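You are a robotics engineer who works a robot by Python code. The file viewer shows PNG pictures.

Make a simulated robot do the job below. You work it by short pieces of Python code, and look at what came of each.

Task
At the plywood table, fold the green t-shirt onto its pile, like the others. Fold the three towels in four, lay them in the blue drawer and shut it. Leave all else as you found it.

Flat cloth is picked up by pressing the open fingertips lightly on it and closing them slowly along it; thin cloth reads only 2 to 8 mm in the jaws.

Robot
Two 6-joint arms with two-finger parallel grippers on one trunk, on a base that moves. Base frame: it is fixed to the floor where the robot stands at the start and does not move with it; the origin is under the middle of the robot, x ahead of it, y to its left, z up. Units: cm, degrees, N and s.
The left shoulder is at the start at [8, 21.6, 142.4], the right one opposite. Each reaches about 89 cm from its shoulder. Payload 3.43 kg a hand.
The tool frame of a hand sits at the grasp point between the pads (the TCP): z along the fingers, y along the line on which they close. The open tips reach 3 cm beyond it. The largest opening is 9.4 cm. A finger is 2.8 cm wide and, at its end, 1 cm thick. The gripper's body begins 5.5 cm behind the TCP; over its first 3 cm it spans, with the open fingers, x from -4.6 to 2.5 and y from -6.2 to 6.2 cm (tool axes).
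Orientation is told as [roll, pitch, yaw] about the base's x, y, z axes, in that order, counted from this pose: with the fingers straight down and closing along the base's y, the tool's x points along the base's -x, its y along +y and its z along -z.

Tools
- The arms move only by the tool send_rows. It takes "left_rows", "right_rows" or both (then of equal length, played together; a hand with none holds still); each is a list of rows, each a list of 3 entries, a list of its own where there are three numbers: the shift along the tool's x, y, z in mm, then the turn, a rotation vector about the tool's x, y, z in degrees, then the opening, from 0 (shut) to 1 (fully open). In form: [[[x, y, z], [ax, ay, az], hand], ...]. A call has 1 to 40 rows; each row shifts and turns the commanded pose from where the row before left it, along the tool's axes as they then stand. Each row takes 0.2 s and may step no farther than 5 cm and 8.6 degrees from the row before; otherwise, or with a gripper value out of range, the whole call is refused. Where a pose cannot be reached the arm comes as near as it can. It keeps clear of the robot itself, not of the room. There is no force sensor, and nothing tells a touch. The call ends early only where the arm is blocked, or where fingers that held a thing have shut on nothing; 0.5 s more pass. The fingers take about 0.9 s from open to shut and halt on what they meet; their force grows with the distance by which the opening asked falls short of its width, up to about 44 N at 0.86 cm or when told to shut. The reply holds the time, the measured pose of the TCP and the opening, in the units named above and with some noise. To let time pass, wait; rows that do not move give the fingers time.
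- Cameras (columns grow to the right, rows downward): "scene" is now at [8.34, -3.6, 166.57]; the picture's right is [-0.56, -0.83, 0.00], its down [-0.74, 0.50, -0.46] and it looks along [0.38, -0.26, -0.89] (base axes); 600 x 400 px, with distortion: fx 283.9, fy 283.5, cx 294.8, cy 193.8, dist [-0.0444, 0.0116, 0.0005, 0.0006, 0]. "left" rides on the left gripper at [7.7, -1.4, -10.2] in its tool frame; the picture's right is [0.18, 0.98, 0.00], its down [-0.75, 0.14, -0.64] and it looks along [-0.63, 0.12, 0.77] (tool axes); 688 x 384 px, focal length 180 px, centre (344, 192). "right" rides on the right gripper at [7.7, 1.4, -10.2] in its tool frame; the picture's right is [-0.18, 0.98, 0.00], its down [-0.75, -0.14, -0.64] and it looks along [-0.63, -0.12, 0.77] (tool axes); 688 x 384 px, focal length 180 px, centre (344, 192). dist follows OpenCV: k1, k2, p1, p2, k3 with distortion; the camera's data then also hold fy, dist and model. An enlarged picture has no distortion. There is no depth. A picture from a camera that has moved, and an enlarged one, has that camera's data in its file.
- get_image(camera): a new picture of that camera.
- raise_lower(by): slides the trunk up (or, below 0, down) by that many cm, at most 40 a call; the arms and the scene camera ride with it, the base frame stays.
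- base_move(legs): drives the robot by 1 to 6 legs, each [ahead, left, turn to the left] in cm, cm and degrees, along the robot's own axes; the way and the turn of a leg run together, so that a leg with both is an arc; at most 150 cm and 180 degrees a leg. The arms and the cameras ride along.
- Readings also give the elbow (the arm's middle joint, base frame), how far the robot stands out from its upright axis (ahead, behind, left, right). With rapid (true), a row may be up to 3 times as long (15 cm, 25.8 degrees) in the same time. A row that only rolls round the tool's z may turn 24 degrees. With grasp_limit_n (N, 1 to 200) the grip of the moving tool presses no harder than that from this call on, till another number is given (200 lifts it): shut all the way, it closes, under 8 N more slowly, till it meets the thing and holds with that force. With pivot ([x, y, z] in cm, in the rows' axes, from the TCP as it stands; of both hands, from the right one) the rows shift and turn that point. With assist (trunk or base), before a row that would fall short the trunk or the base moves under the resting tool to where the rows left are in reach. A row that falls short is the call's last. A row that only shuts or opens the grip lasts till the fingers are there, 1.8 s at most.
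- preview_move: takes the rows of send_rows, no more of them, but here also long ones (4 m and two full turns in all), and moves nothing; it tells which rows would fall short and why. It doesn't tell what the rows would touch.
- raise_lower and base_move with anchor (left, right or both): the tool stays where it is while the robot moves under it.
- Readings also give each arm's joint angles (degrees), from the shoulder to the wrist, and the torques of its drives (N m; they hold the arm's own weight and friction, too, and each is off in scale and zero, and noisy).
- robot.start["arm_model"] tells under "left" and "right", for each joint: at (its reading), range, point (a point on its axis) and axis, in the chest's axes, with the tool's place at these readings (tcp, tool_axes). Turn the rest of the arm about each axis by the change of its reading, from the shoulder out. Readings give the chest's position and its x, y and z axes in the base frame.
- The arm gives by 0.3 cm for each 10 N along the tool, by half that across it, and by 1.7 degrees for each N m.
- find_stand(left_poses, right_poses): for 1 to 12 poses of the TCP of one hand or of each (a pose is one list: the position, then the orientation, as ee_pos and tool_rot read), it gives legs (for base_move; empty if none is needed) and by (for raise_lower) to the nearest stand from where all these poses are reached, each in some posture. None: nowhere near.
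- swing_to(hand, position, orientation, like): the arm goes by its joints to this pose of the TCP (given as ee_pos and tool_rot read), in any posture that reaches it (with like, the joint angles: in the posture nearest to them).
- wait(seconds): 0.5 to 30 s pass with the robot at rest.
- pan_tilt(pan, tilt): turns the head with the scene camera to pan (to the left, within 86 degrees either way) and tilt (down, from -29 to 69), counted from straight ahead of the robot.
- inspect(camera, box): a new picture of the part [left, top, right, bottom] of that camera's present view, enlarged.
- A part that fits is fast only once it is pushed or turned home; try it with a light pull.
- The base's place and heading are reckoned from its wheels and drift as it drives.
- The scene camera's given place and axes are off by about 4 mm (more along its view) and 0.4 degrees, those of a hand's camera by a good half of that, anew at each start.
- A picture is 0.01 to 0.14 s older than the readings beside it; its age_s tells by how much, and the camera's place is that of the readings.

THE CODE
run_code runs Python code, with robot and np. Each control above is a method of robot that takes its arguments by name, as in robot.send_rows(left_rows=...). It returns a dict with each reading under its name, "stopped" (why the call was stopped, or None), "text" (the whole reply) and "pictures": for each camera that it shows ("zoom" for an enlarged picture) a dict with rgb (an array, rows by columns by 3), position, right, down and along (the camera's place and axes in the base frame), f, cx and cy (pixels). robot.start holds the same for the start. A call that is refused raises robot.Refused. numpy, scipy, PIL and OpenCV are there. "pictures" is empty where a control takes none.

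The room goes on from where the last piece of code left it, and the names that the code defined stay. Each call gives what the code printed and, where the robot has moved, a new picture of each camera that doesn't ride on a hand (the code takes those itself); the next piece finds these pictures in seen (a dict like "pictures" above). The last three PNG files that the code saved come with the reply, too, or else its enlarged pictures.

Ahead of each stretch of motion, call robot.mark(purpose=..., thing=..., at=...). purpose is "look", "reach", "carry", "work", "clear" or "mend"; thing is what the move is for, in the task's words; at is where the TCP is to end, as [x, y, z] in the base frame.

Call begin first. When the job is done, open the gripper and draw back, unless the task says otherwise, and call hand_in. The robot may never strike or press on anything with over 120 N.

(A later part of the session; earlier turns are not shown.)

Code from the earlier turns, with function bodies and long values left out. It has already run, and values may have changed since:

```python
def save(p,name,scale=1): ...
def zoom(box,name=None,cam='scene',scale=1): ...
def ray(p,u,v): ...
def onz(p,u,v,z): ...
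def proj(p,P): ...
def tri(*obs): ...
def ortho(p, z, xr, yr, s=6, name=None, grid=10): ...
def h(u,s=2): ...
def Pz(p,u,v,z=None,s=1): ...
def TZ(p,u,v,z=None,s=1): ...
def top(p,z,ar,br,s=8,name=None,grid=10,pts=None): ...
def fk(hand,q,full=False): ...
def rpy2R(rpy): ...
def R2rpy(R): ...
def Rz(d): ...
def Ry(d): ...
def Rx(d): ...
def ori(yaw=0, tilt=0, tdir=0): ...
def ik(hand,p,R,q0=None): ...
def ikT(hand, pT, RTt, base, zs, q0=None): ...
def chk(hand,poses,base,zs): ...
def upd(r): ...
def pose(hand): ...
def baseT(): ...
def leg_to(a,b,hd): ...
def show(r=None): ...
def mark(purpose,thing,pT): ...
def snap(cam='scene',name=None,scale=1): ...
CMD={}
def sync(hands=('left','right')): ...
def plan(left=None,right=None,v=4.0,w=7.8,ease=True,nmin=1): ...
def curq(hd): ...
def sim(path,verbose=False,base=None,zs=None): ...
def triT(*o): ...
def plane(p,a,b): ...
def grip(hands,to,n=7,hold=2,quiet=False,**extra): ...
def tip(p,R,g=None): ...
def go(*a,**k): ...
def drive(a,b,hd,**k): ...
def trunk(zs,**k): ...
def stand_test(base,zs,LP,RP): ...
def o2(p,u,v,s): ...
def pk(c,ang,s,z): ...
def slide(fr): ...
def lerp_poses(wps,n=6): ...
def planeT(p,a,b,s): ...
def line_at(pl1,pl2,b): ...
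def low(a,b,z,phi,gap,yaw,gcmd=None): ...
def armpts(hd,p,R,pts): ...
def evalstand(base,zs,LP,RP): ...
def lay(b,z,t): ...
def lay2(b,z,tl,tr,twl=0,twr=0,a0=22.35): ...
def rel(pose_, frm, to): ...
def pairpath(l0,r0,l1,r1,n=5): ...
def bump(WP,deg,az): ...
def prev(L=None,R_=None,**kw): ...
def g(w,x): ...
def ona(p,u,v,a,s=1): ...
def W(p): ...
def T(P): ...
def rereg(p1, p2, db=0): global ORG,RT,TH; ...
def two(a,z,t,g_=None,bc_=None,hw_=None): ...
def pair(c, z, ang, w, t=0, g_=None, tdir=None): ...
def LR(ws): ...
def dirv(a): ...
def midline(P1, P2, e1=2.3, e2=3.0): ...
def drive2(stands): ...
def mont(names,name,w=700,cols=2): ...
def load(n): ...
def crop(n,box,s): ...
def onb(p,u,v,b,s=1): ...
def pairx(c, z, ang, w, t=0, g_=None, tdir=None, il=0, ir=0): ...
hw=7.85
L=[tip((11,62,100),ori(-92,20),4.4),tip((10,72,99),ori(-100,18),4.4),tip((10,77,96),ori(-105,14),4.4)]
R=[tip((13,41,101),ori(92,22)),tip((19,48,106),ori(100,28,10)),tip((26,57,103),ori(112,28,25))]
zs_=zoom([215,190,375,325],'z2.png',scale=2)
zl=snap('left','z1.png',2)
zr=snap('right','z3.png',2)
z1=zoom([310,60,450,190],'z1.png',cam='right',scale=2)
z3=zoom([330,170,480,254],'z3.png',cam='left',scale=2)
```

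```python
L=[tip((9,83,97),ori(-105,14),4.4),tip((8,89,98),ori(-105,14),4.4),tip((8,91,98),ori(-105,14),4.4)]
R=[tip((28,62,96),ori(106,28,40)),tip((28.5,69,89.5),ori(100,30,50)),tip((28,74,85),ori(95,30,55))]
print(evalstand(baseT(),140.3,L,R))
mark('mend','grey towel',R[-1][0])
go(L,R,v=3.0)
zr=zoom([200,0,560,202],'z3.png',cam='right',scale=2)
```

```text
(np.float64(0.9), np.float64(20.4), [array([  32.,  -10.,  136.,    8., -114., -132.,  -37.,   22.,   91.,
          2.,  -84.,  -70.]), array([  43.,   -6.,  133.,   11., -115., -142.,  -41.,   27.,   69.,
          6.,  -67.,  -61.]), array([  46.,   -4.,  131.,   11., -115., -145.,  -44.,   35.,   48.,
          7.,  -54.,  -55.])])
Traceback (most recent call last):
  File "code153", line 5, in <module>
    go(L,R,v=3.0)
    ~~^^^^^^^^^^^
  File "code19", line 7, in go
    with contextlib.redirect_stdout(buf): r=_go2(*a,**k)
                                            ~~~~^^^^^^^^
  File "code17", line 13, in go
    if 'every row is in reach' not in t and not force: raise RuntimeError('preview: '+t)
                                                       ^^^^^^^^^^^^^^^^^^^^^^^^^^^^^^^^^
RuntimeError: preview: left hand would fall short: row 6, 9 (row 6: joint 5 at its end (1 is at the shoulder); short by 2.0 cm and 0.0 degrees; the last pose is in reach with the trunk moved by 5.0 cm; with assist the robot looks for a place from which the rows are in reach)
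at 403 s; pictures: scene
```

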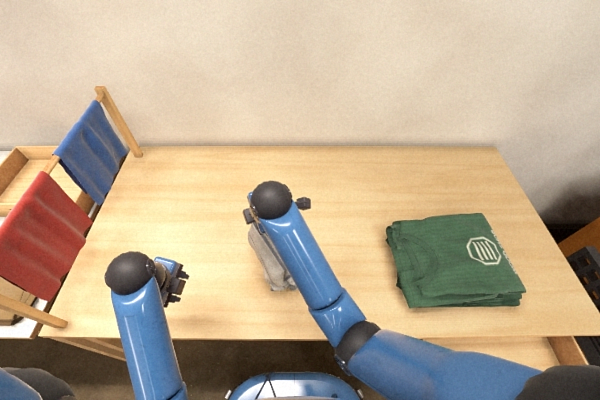

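```python
l0=(CMD['left'][0],CMD['left'][1])
r_=evalstand(baseT(),140.3,[l0]*3,R);print(r_[:2])
if r_[1]>5:
    go(None,R,v=3.0)
    zr=zoom([200,0,560,202],'z3.png',cam='right',scale=2)
    zl=snap('left','z1.png',2)
```

```text
(np.float64(0.0), np.float64(7.7))
right at [27.17 72.88 87.5 ] off [ 0.03  0.1  -0.1 ] rot off 0.2 gap 0.95 tq [0.57, 19.84, 0.22, 10.04, 0.1, 0.75, -0.07]
at 406 s; pictures: scene, z3.png, z1.png
```

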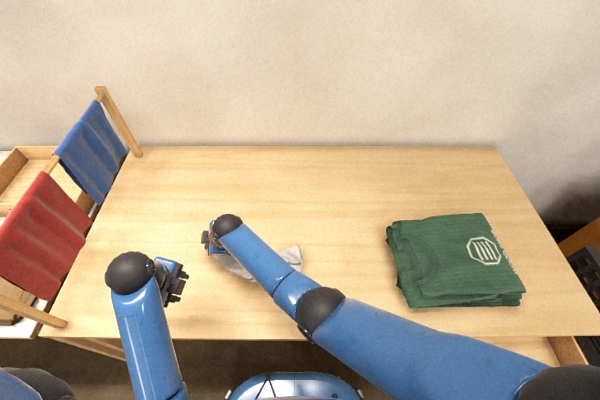

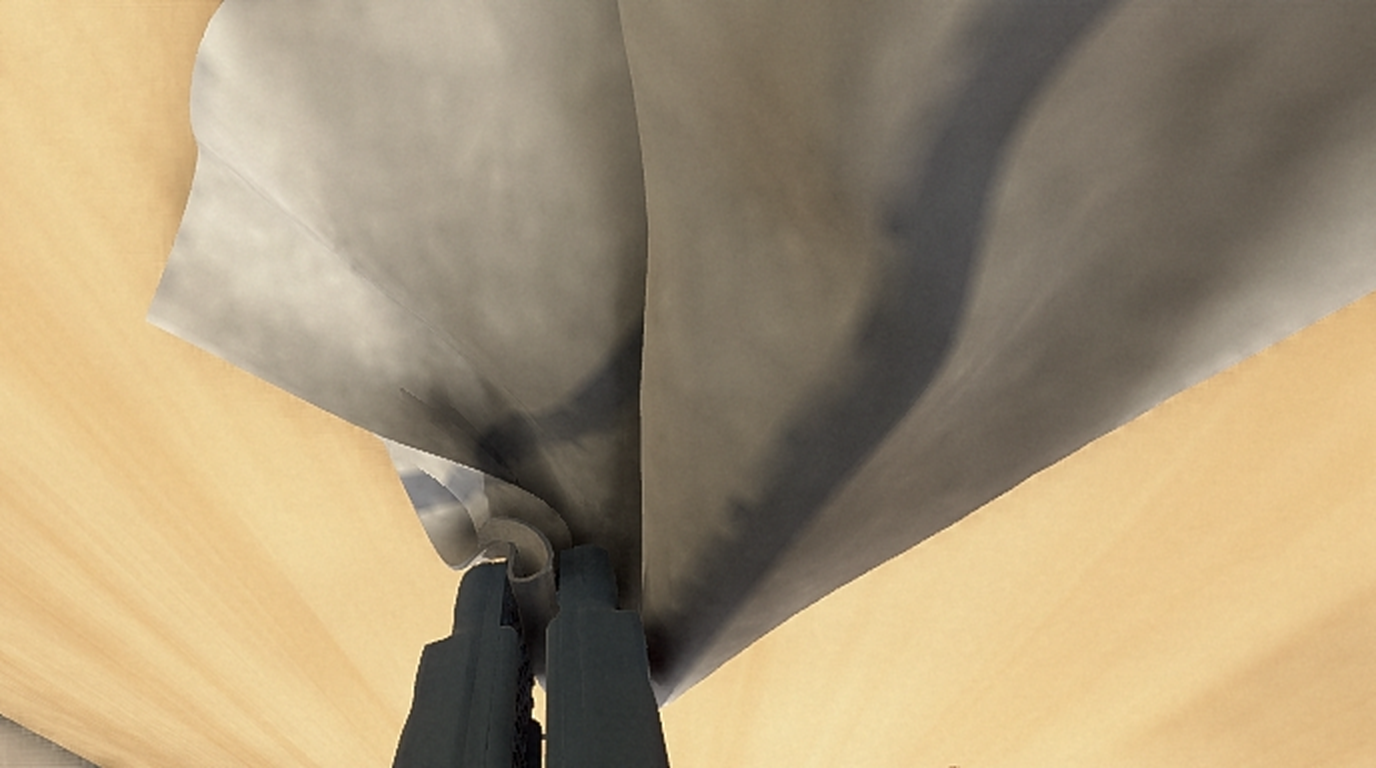

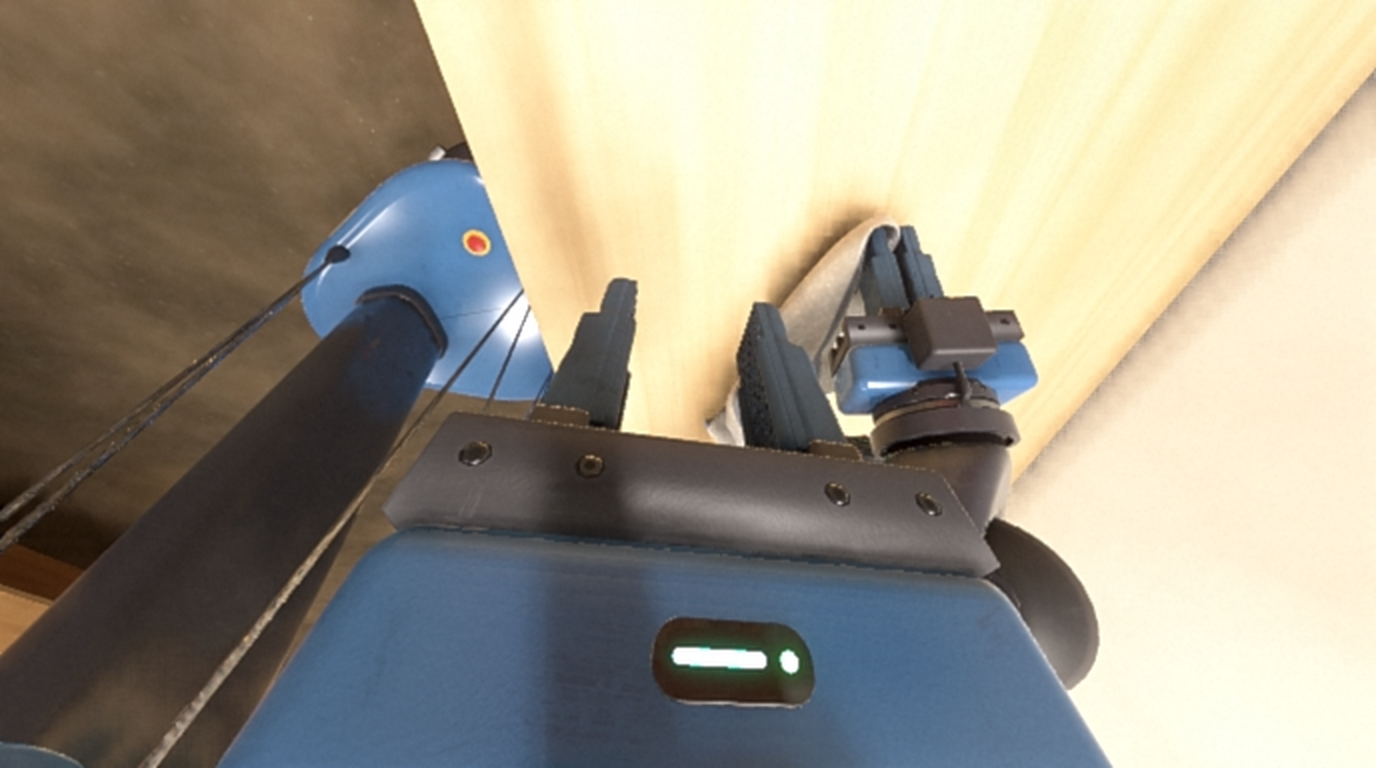

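```python
mark('mend','grey towel',(16,34,96))
grip(['right'],3.5,n=3,hold=0,quiet=True)
R=[tip((27,72,91),ori(95,28,50),4.4),tip((23,55,96),ori(92,20,25),4.4),tip((17,33,95),ori(90,12),4.4)]
go(None,R,v=4.2)
zs_=zoom([205,205,335,305],'z2.png',scale=2)
top(zs_,82.5,(5,45),(35,85),s=24,name='t1.png',grid=5);
```

```text
right at [16.46 32.97 97.86] off [ 0.08 -0.03 -0.07] rot off 0.3 gap 4.35 tq [-0.29, 8.44, 0.24, 8.51, -0.13, 0.22, -0.09]
at 415 s; pictures: scene, z2.png, t1.png
```

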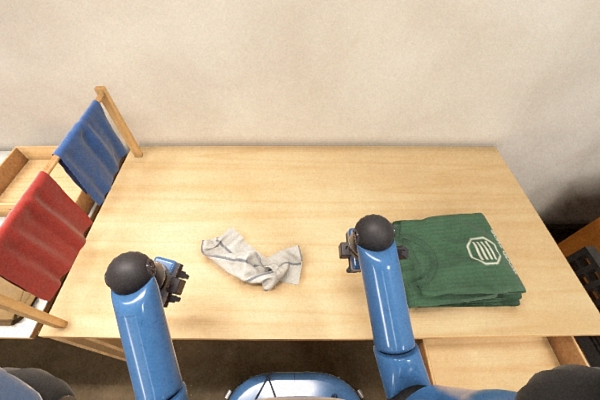

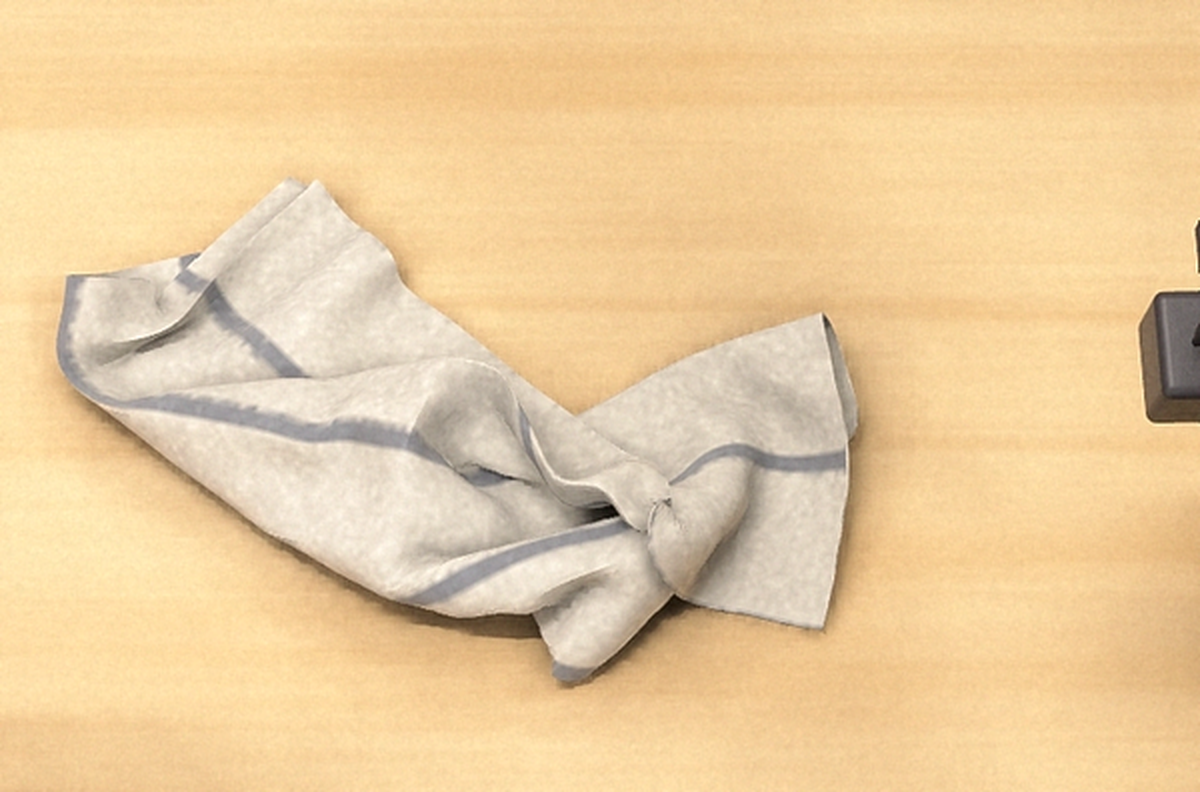

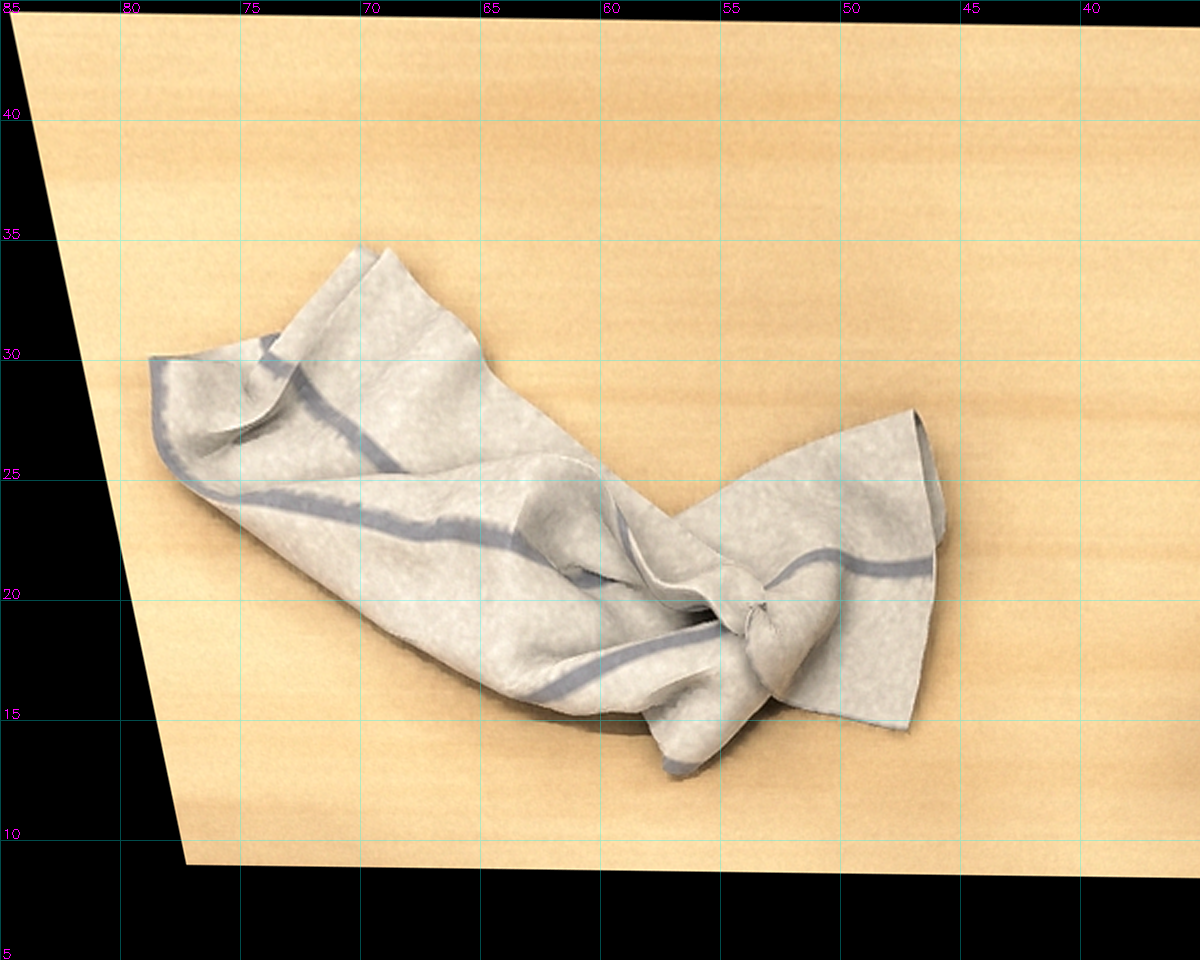

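```python
z1=zoom([255,235,315,295],'z1.png',scale=2)
zr=zoom([270,140,420,224],'z3.png',cam='right',scale=2)
z2=zoom([195,220,255,280],'z2.png',scale=2)
```

```text
at 415 s; pictures: z1.png, z3.png, z2.png
```

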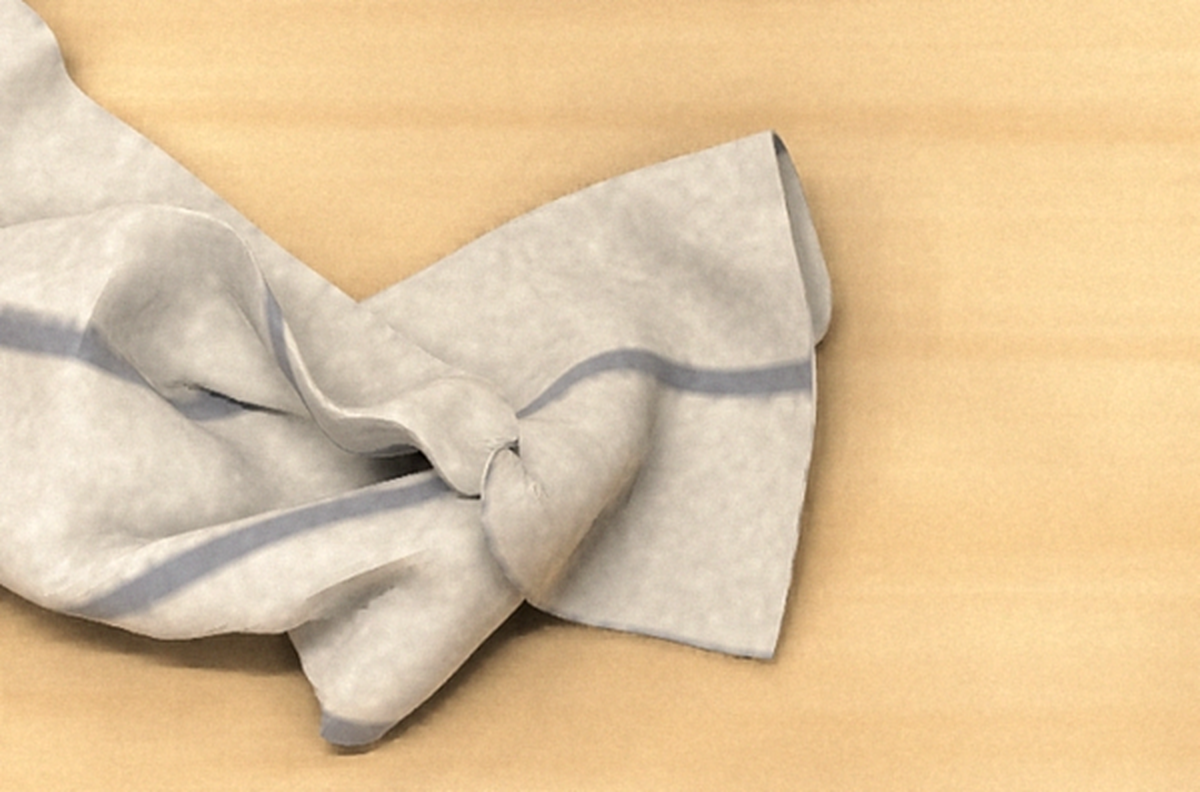

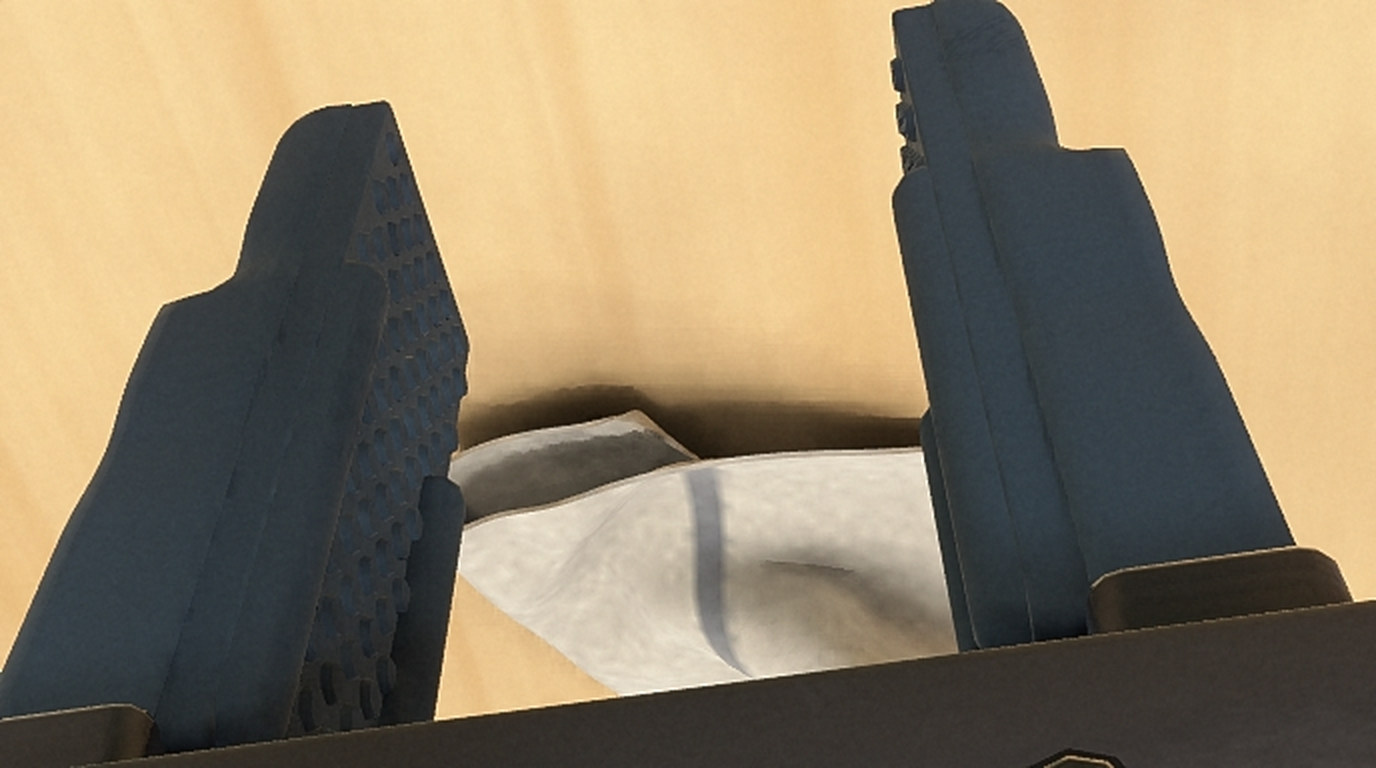

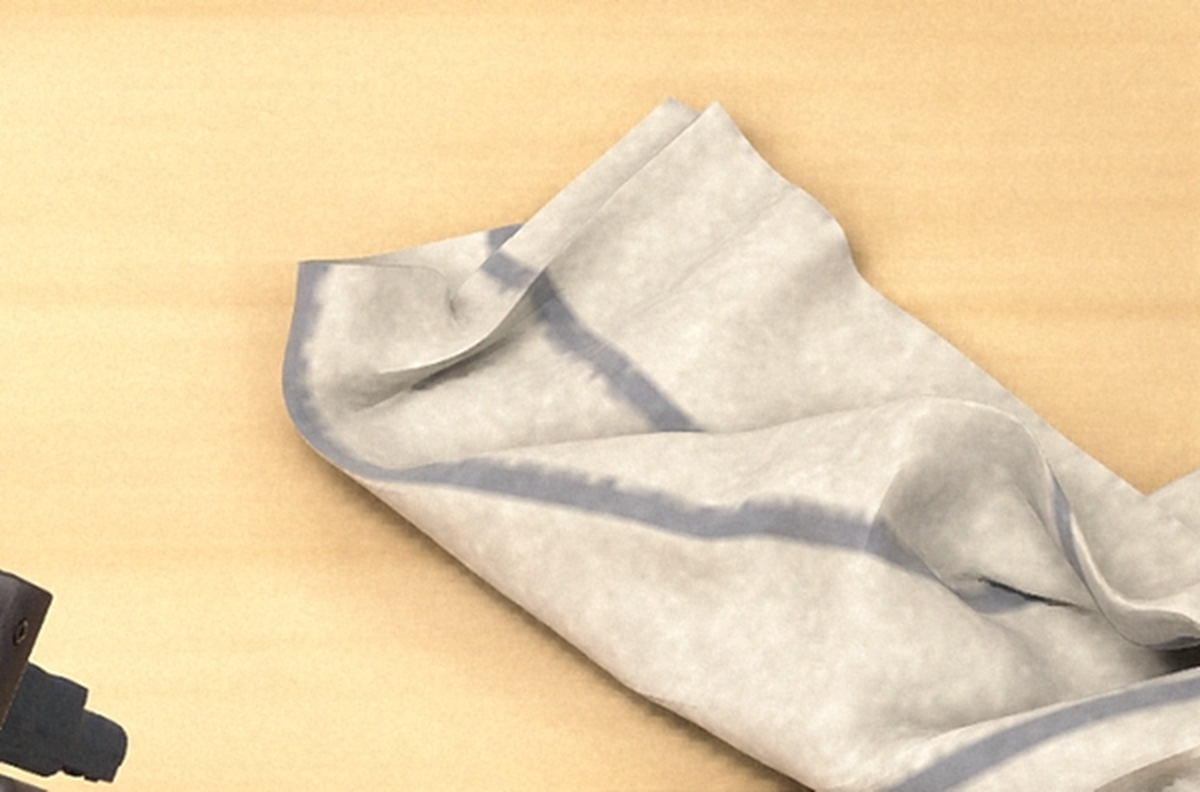

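```python
L=[tip((13,63,94),ori(-60,10),4.2),tip((16.6,48.8,87.5),ori(-4,0),4.2)]
R=[tip((17.5,30,95),ori(90,12),4.4),tip((18,27,95),Rx(8)@ori(90,12),4.4)]
print(evalstand(baseT(),140.3,L+[tip((16.6,48.8,82),ori(-4,0))],R+[R[-1]]))
mark('mend','grey towel',L[-1][0])
go(L,R)
zl=zoom([220,60,500,217],'z1.png',cam='left',scale=2)
```

```text
(np.float64(0.0), np.float64(13.8), [array([ -13.,   -7.,  128.,   -3., -111.,  -47.,   -7.,   -1.,  124.,
         -1., -111.,  -85.]), array([ -30.,    9.,   98.,    0., -107.,   27.,    5.,   -0.,  122.,
         10., -110.,  -90.]), array([ -30.,    8.,   89.,    0.,  -98.,   27.,    5.,   -0.,  122.,
         10., -110.,  -90.])])
left at [16.61 48.78 90.48] off [ 0.01 -0.02 -0.02] rot off 0.3 gap 4.15 tq [0.34, 13.41, 0.69, 6.19, -0.08, -0.11, 0.14]
right at [17.52 26.6  97.88] off [ 0.14  0.01 -0.03] rot off 0.5 gap 4.35 tq [0.11, 8.79, 0.24, 8.52, 0.06, 0.32, -0.04]
at 418 s; pictures: scene, z1.png
```

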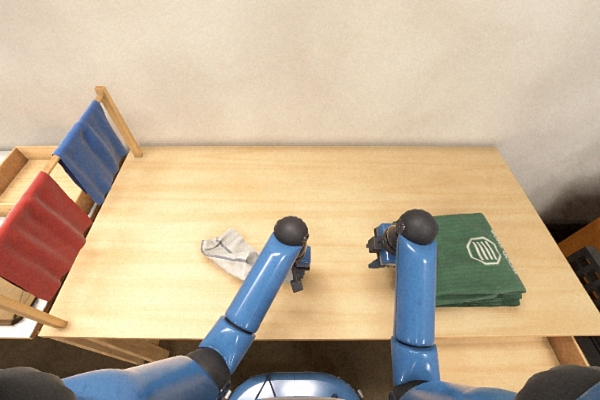

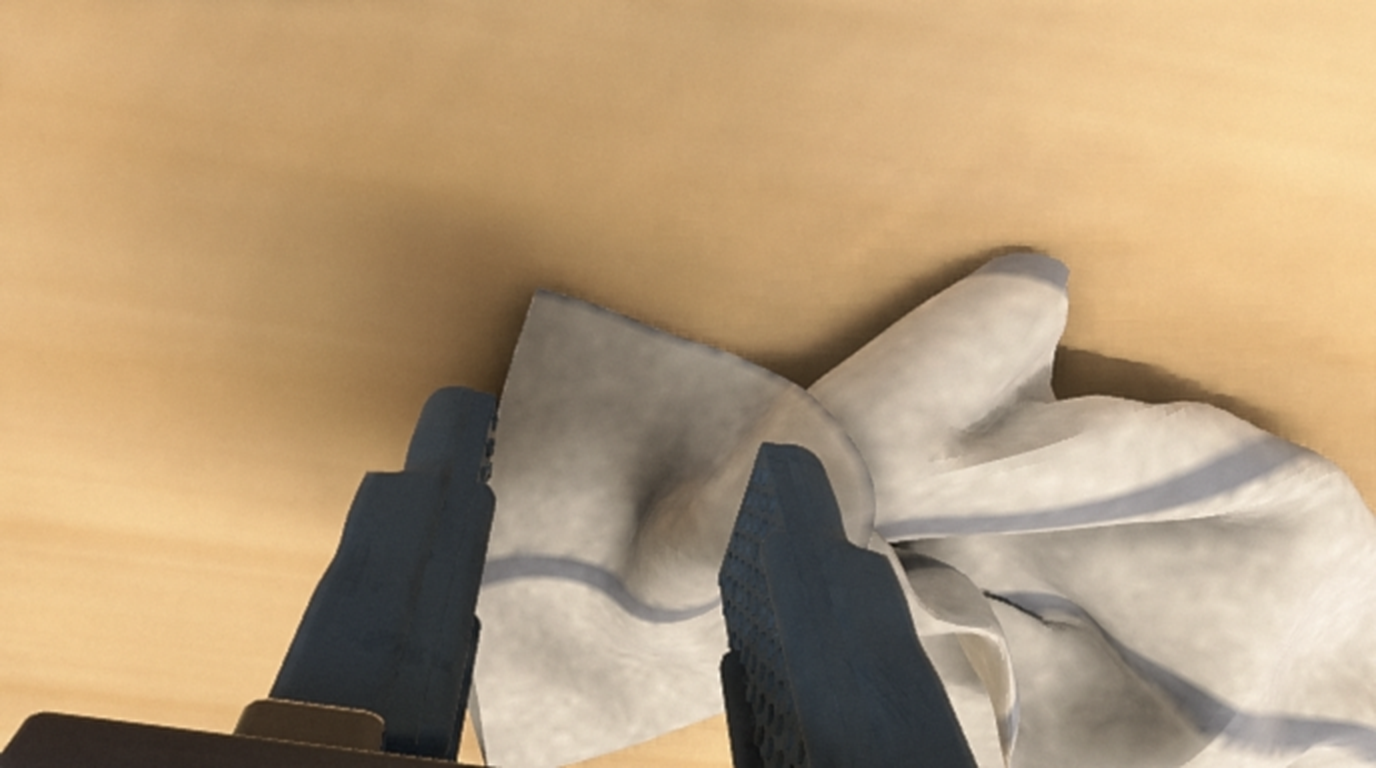

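```python
print('corner',triT(o2(zl,536,291,2),o2(z1,773,659,2)))
print('stripe at hem',triT(o2(zl,485,572,2),o2(z1,810,376,2)))
print('edge at bulge',triT(o2(zl,808,388,2),o2(z1,526,600,2)))
for z in (82.2,83): print(TZ(zl,536,291,z,2),TZ(zl,500,400,z,2),TZ(zl,700,342,z,2))
```

```text
corner (array([15.62, 47.  , 79.93]), [0.18, 0.18])
stripe at hem (array([20.64, 46.26, 84.23]), [0.06, 0.06])
edge at bulge (array([15.95, 52.79, 82.91]), [0.1, 0.1])
[15.  47.  82.2] [17.4 46.3 82.2] [15.6 50.5 82.2]
[14.7 47.  83. ] [17.1 46.4 83. ] [15.3 50.4 83. ]
at 418 s; pictures: none, as the robot has not moved
```

```python
L=[tip((16.9,48.1,84.5),ori(-8,0),4.2),tip((16.9,48.1,81.88),ori(-8,0),4.2)]
mark('mend','grey towel',L[-1][0])
go(L,None,v=[2.5,1.2])
grip(['left'],0,n=9,hold=1)
zl=zoom([270,110,420,194],'z1.png',cam='left',scale=2)
```

```text
left at [16.99 48.04 85.26] off [ 0.09 -0.06  0.38] rot off 0.4 gap 4.15 tq [0.03, 8.64, 0.63, 3.8, 0.47, -0.13, 0.2]
{'left': (0.55, array([ 0.1 , -0.03,  0.39]))} t 431.8
at 432 s; pictures: scene, z1.png
```

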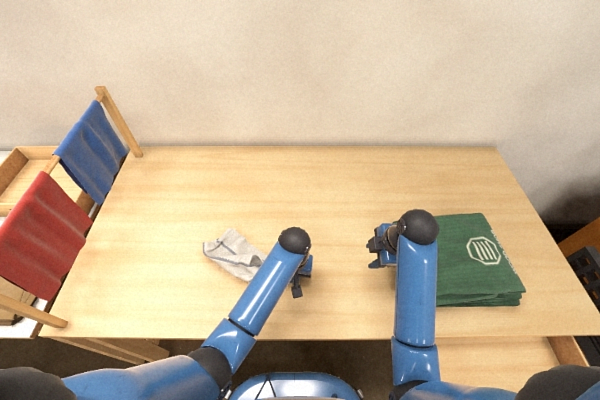

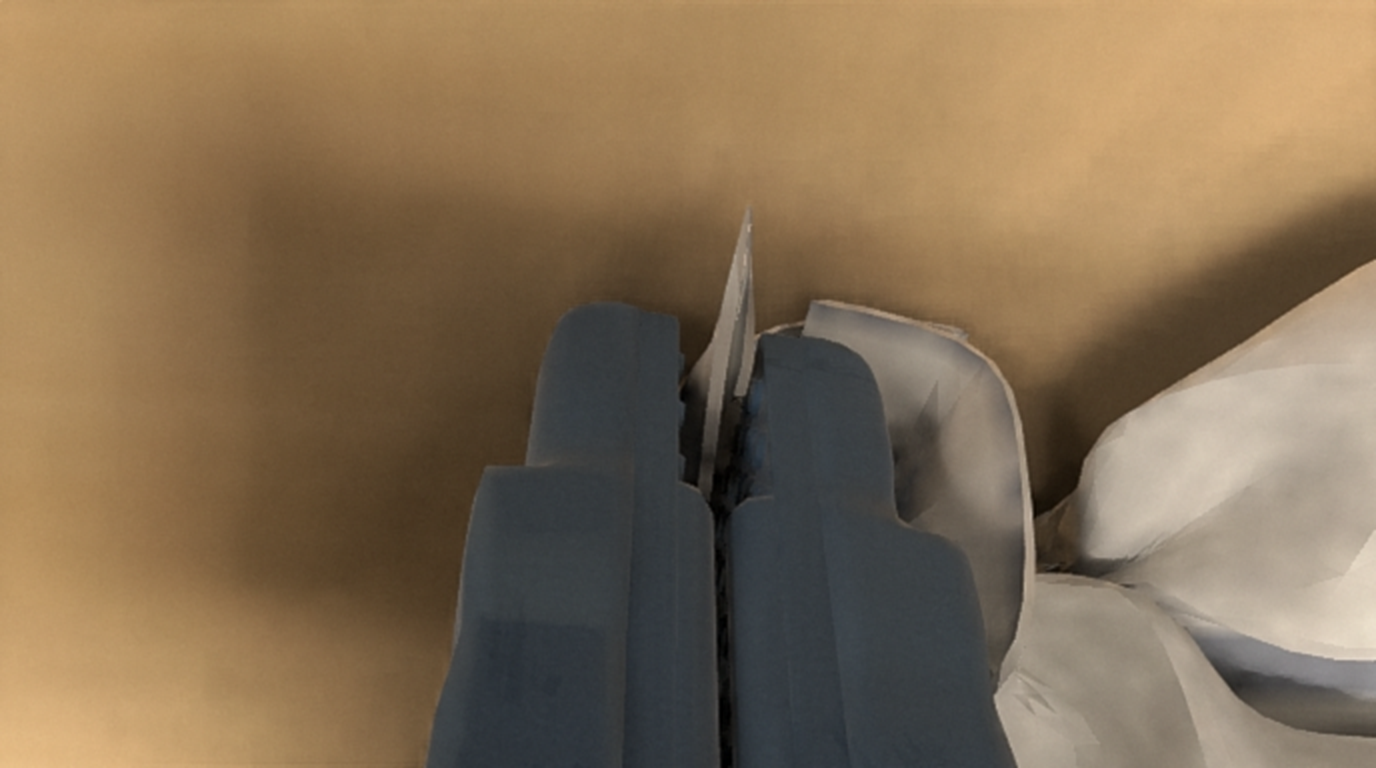

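```python
L=[tip((18,47.5,90),ori(-20,6,-20)),tip((22,48,101),ori(-50,20,-20)),tip((26,51,110),ori(-75,32,-20))]
print(evalstand(baseT(),140.3,L,[R[-1]]*3))
mark('mend','grey towel',L[-1][0])
go(L,None,v=3.2)
zl=zoom([220,20,520,240],'z1.png',cam='left',scale=2)
zs_=zoom([215,175,345,305],'z2.png',scale=2)
zr=snap('right','z3.png',2)
```

```text
(np.float64(0.0), np.float64(13.0), [array([ -32.,    9.,  102.,   -1., -106.,   12.,    5.,   -0.,  122.,
         10., -110.,  -90.]), array([ -29.,   12.,  118.,   -4., -110.,  -22.,    5.,   -0.,  122.,
         10., -110.,  -90.]), array([ -23.,   17.,  127.,   -2., -111.,  -52.,    5.,   -0.,  122.,
         10., -110.,  -90.])])
left at [ 24.64  51.54 112.53] off [ 0.13 -0.   -0.01] rot off 0.1 gap 0.25 tq [0.53, 14.39, 0.59, 5.04, -0.13, 0.73, 0.03]
at 436 s; pictures: scene, z1.png, z2.png, z3.png
```

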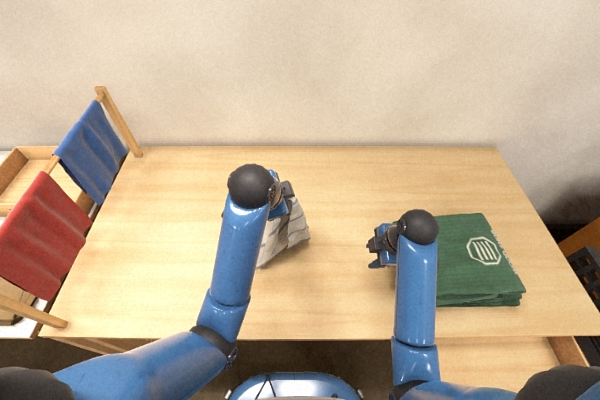

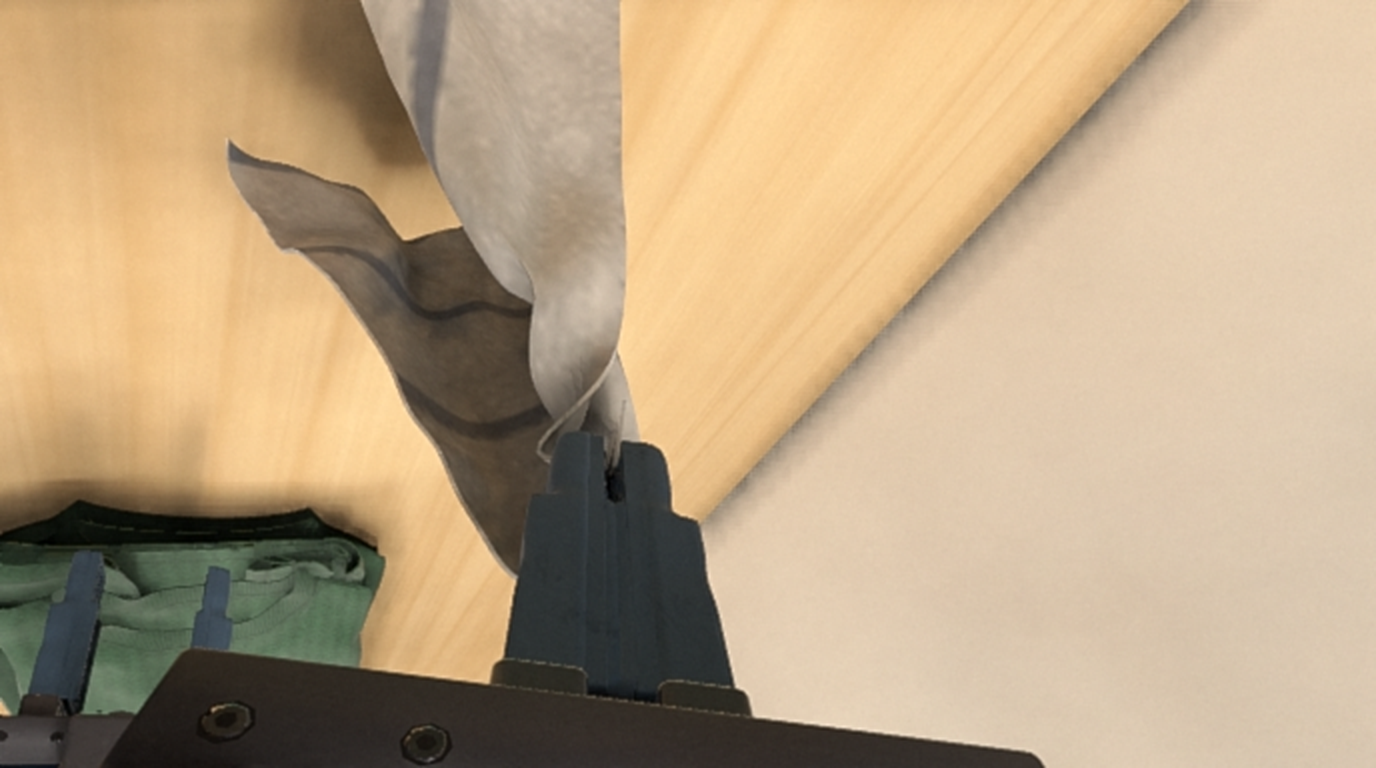

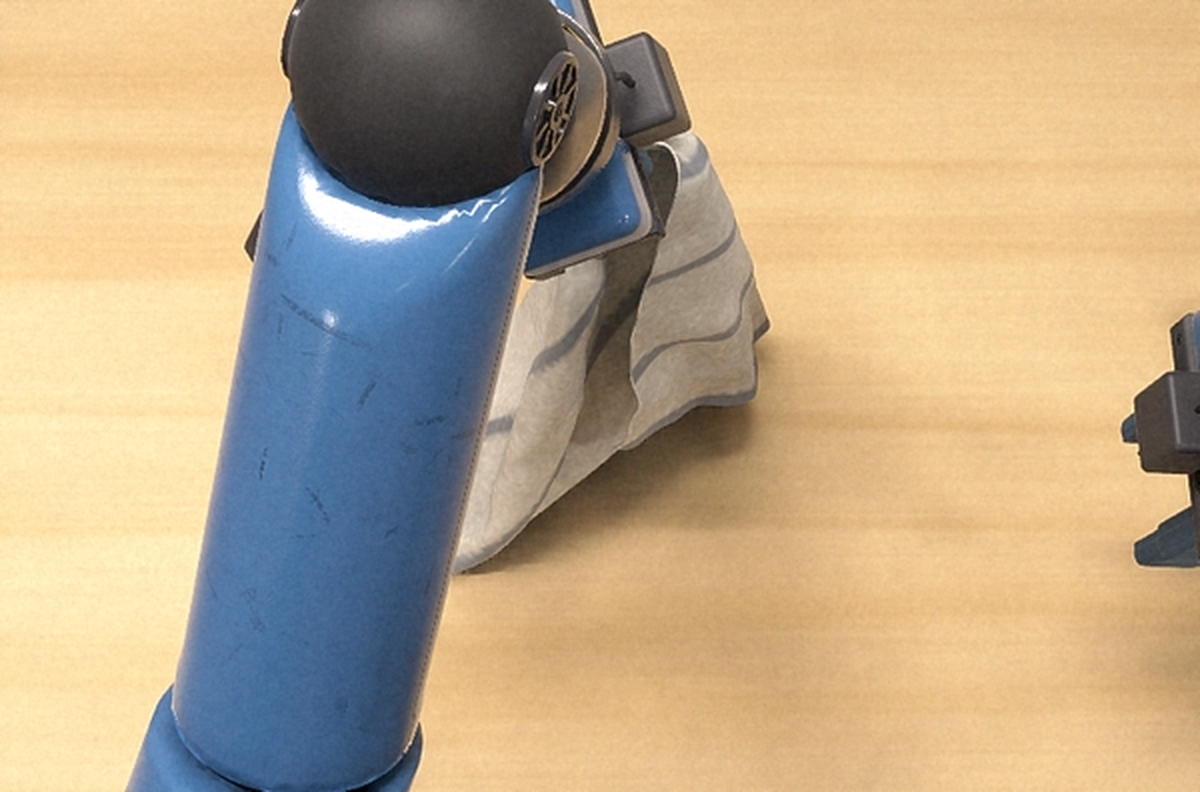

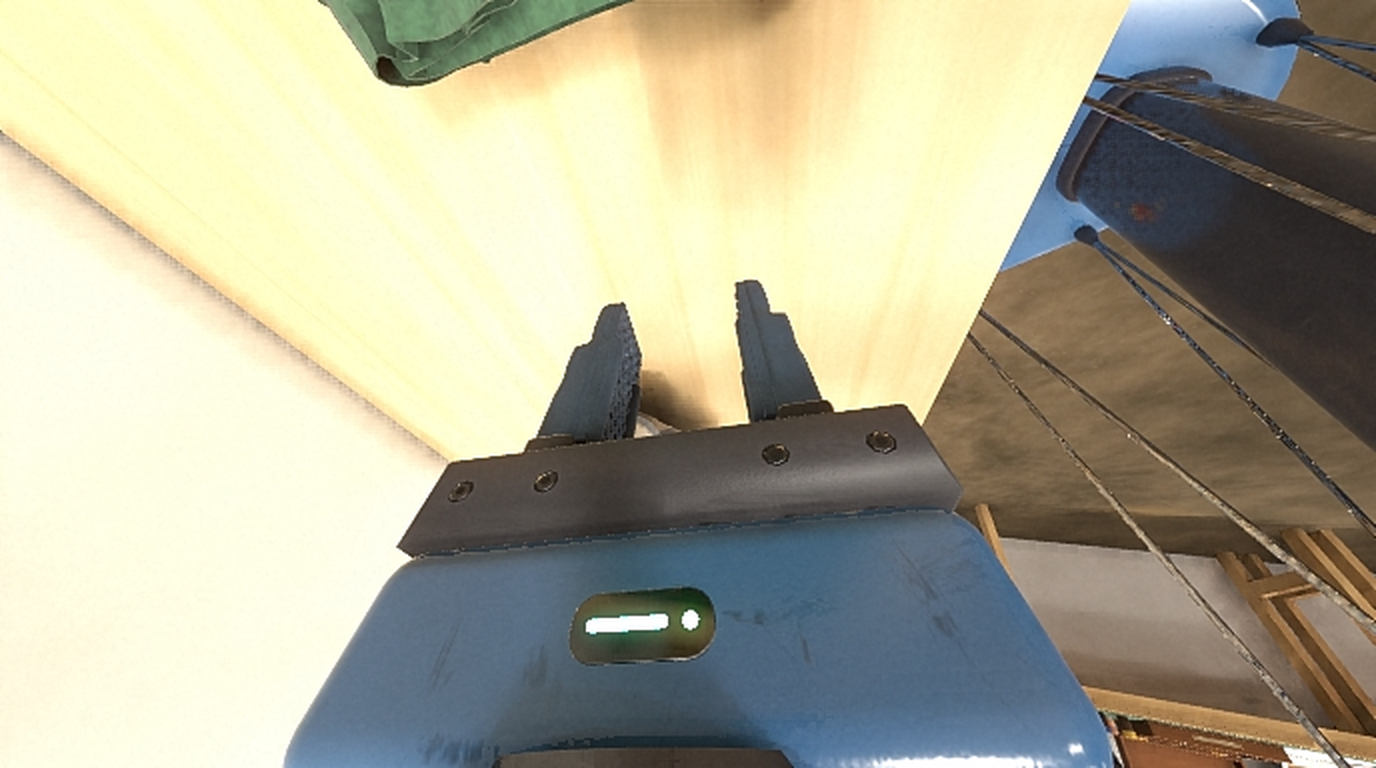

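```python
print('corner',triT(o2(zl,229,140,2),o2(zs_,624,449,2)))
print('stripe1 hem',triT(o2(zl,287,250,2),o2(zs_,633,383,2)))
print('stripe2 hem',triT(o2(zl,400,380,2),o2(zs_,650,282,2)))
for q in ((715,398),(752,402),(690,408)): print('side',triT(o2(zl,405,241,2),o2(zs_,*q,2)),triT(o2(zl,360,190,2),o2(zs_,*q,2)))
z4=zoom([275,215,320,260],'z4.png',scale=2)
z5=snap('left','z5.png',2)
```

```text
corner (array([19.51, 50.78, 97.11]), [0.5, 0.5])
stripe1 hem (array([ 20.41,  50.4 , 101.25]), [0.37, 0.37])
stripe2 hem (array([ 22.74,  49.75, 105.1 ]), [0.07, 0.07])
side (array([26.16, 46.5 , 91.05]), [1.23, 1.23]) (array([25.56, 46.79, 89.76]), [0.06, 0.06])
side (array([27.7 , 44.55, 87.44]), [1.08, 1.08]) (array([26.92, 44.92, 86.2 ]), [0.25, 0.25])
side (array([25.02, 47.67, 92.99]), [1.62, 1.62]) (array([24.62, 47.86, 91.44]), [0.53, 0.53])
at 439 s; pictures: z4.png, z5.png
```

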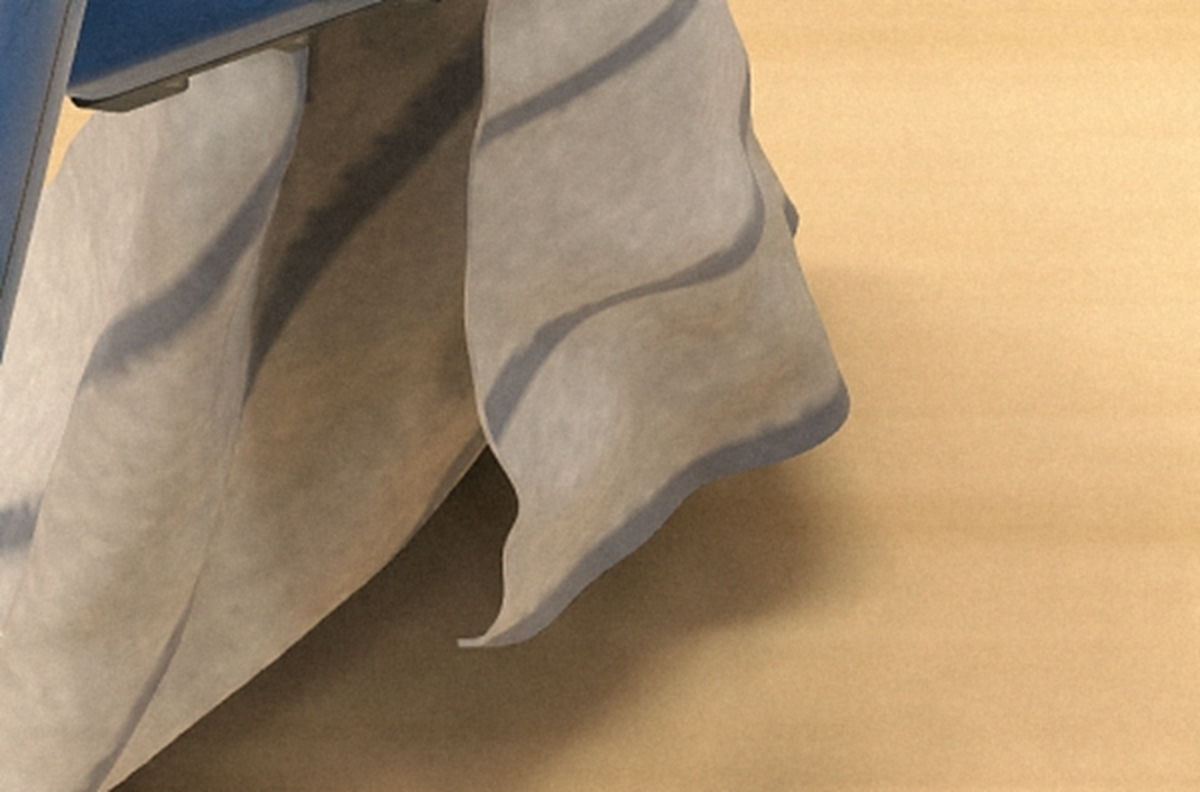

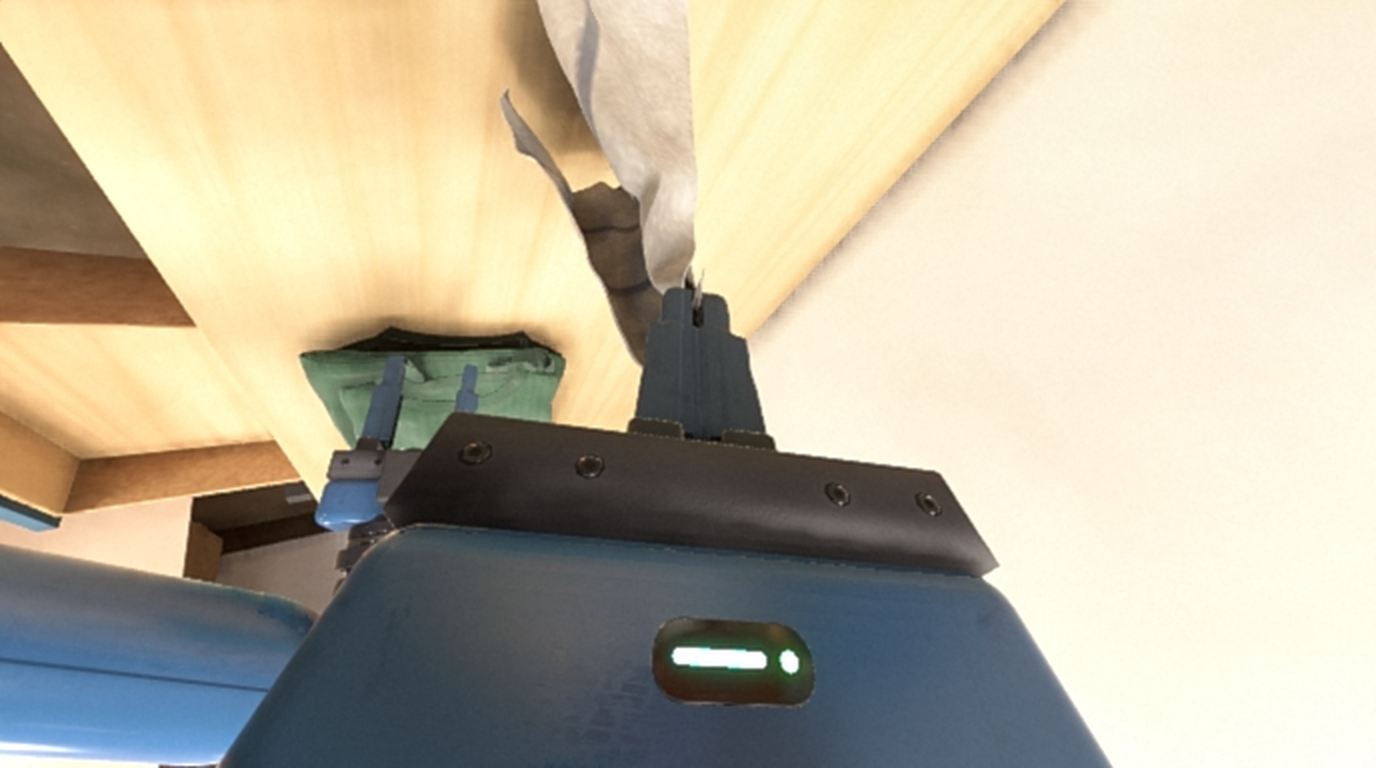

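```python
import time
time.sleep(1.5)
zl=zoom([200,10,420,190],'z1.png',cam='left',scale=2)
z4=zoom([270,195,325,262],'z4.png',scale=2)
zl2=zoom([200,10,420,190],None,cam='left')
print(np.abs(zl['rgb'].astype(int)-zl2['rgb']).mean())
```

```text
4.448065548288113
at 439 s; pictures: z1.png, z4.png
```

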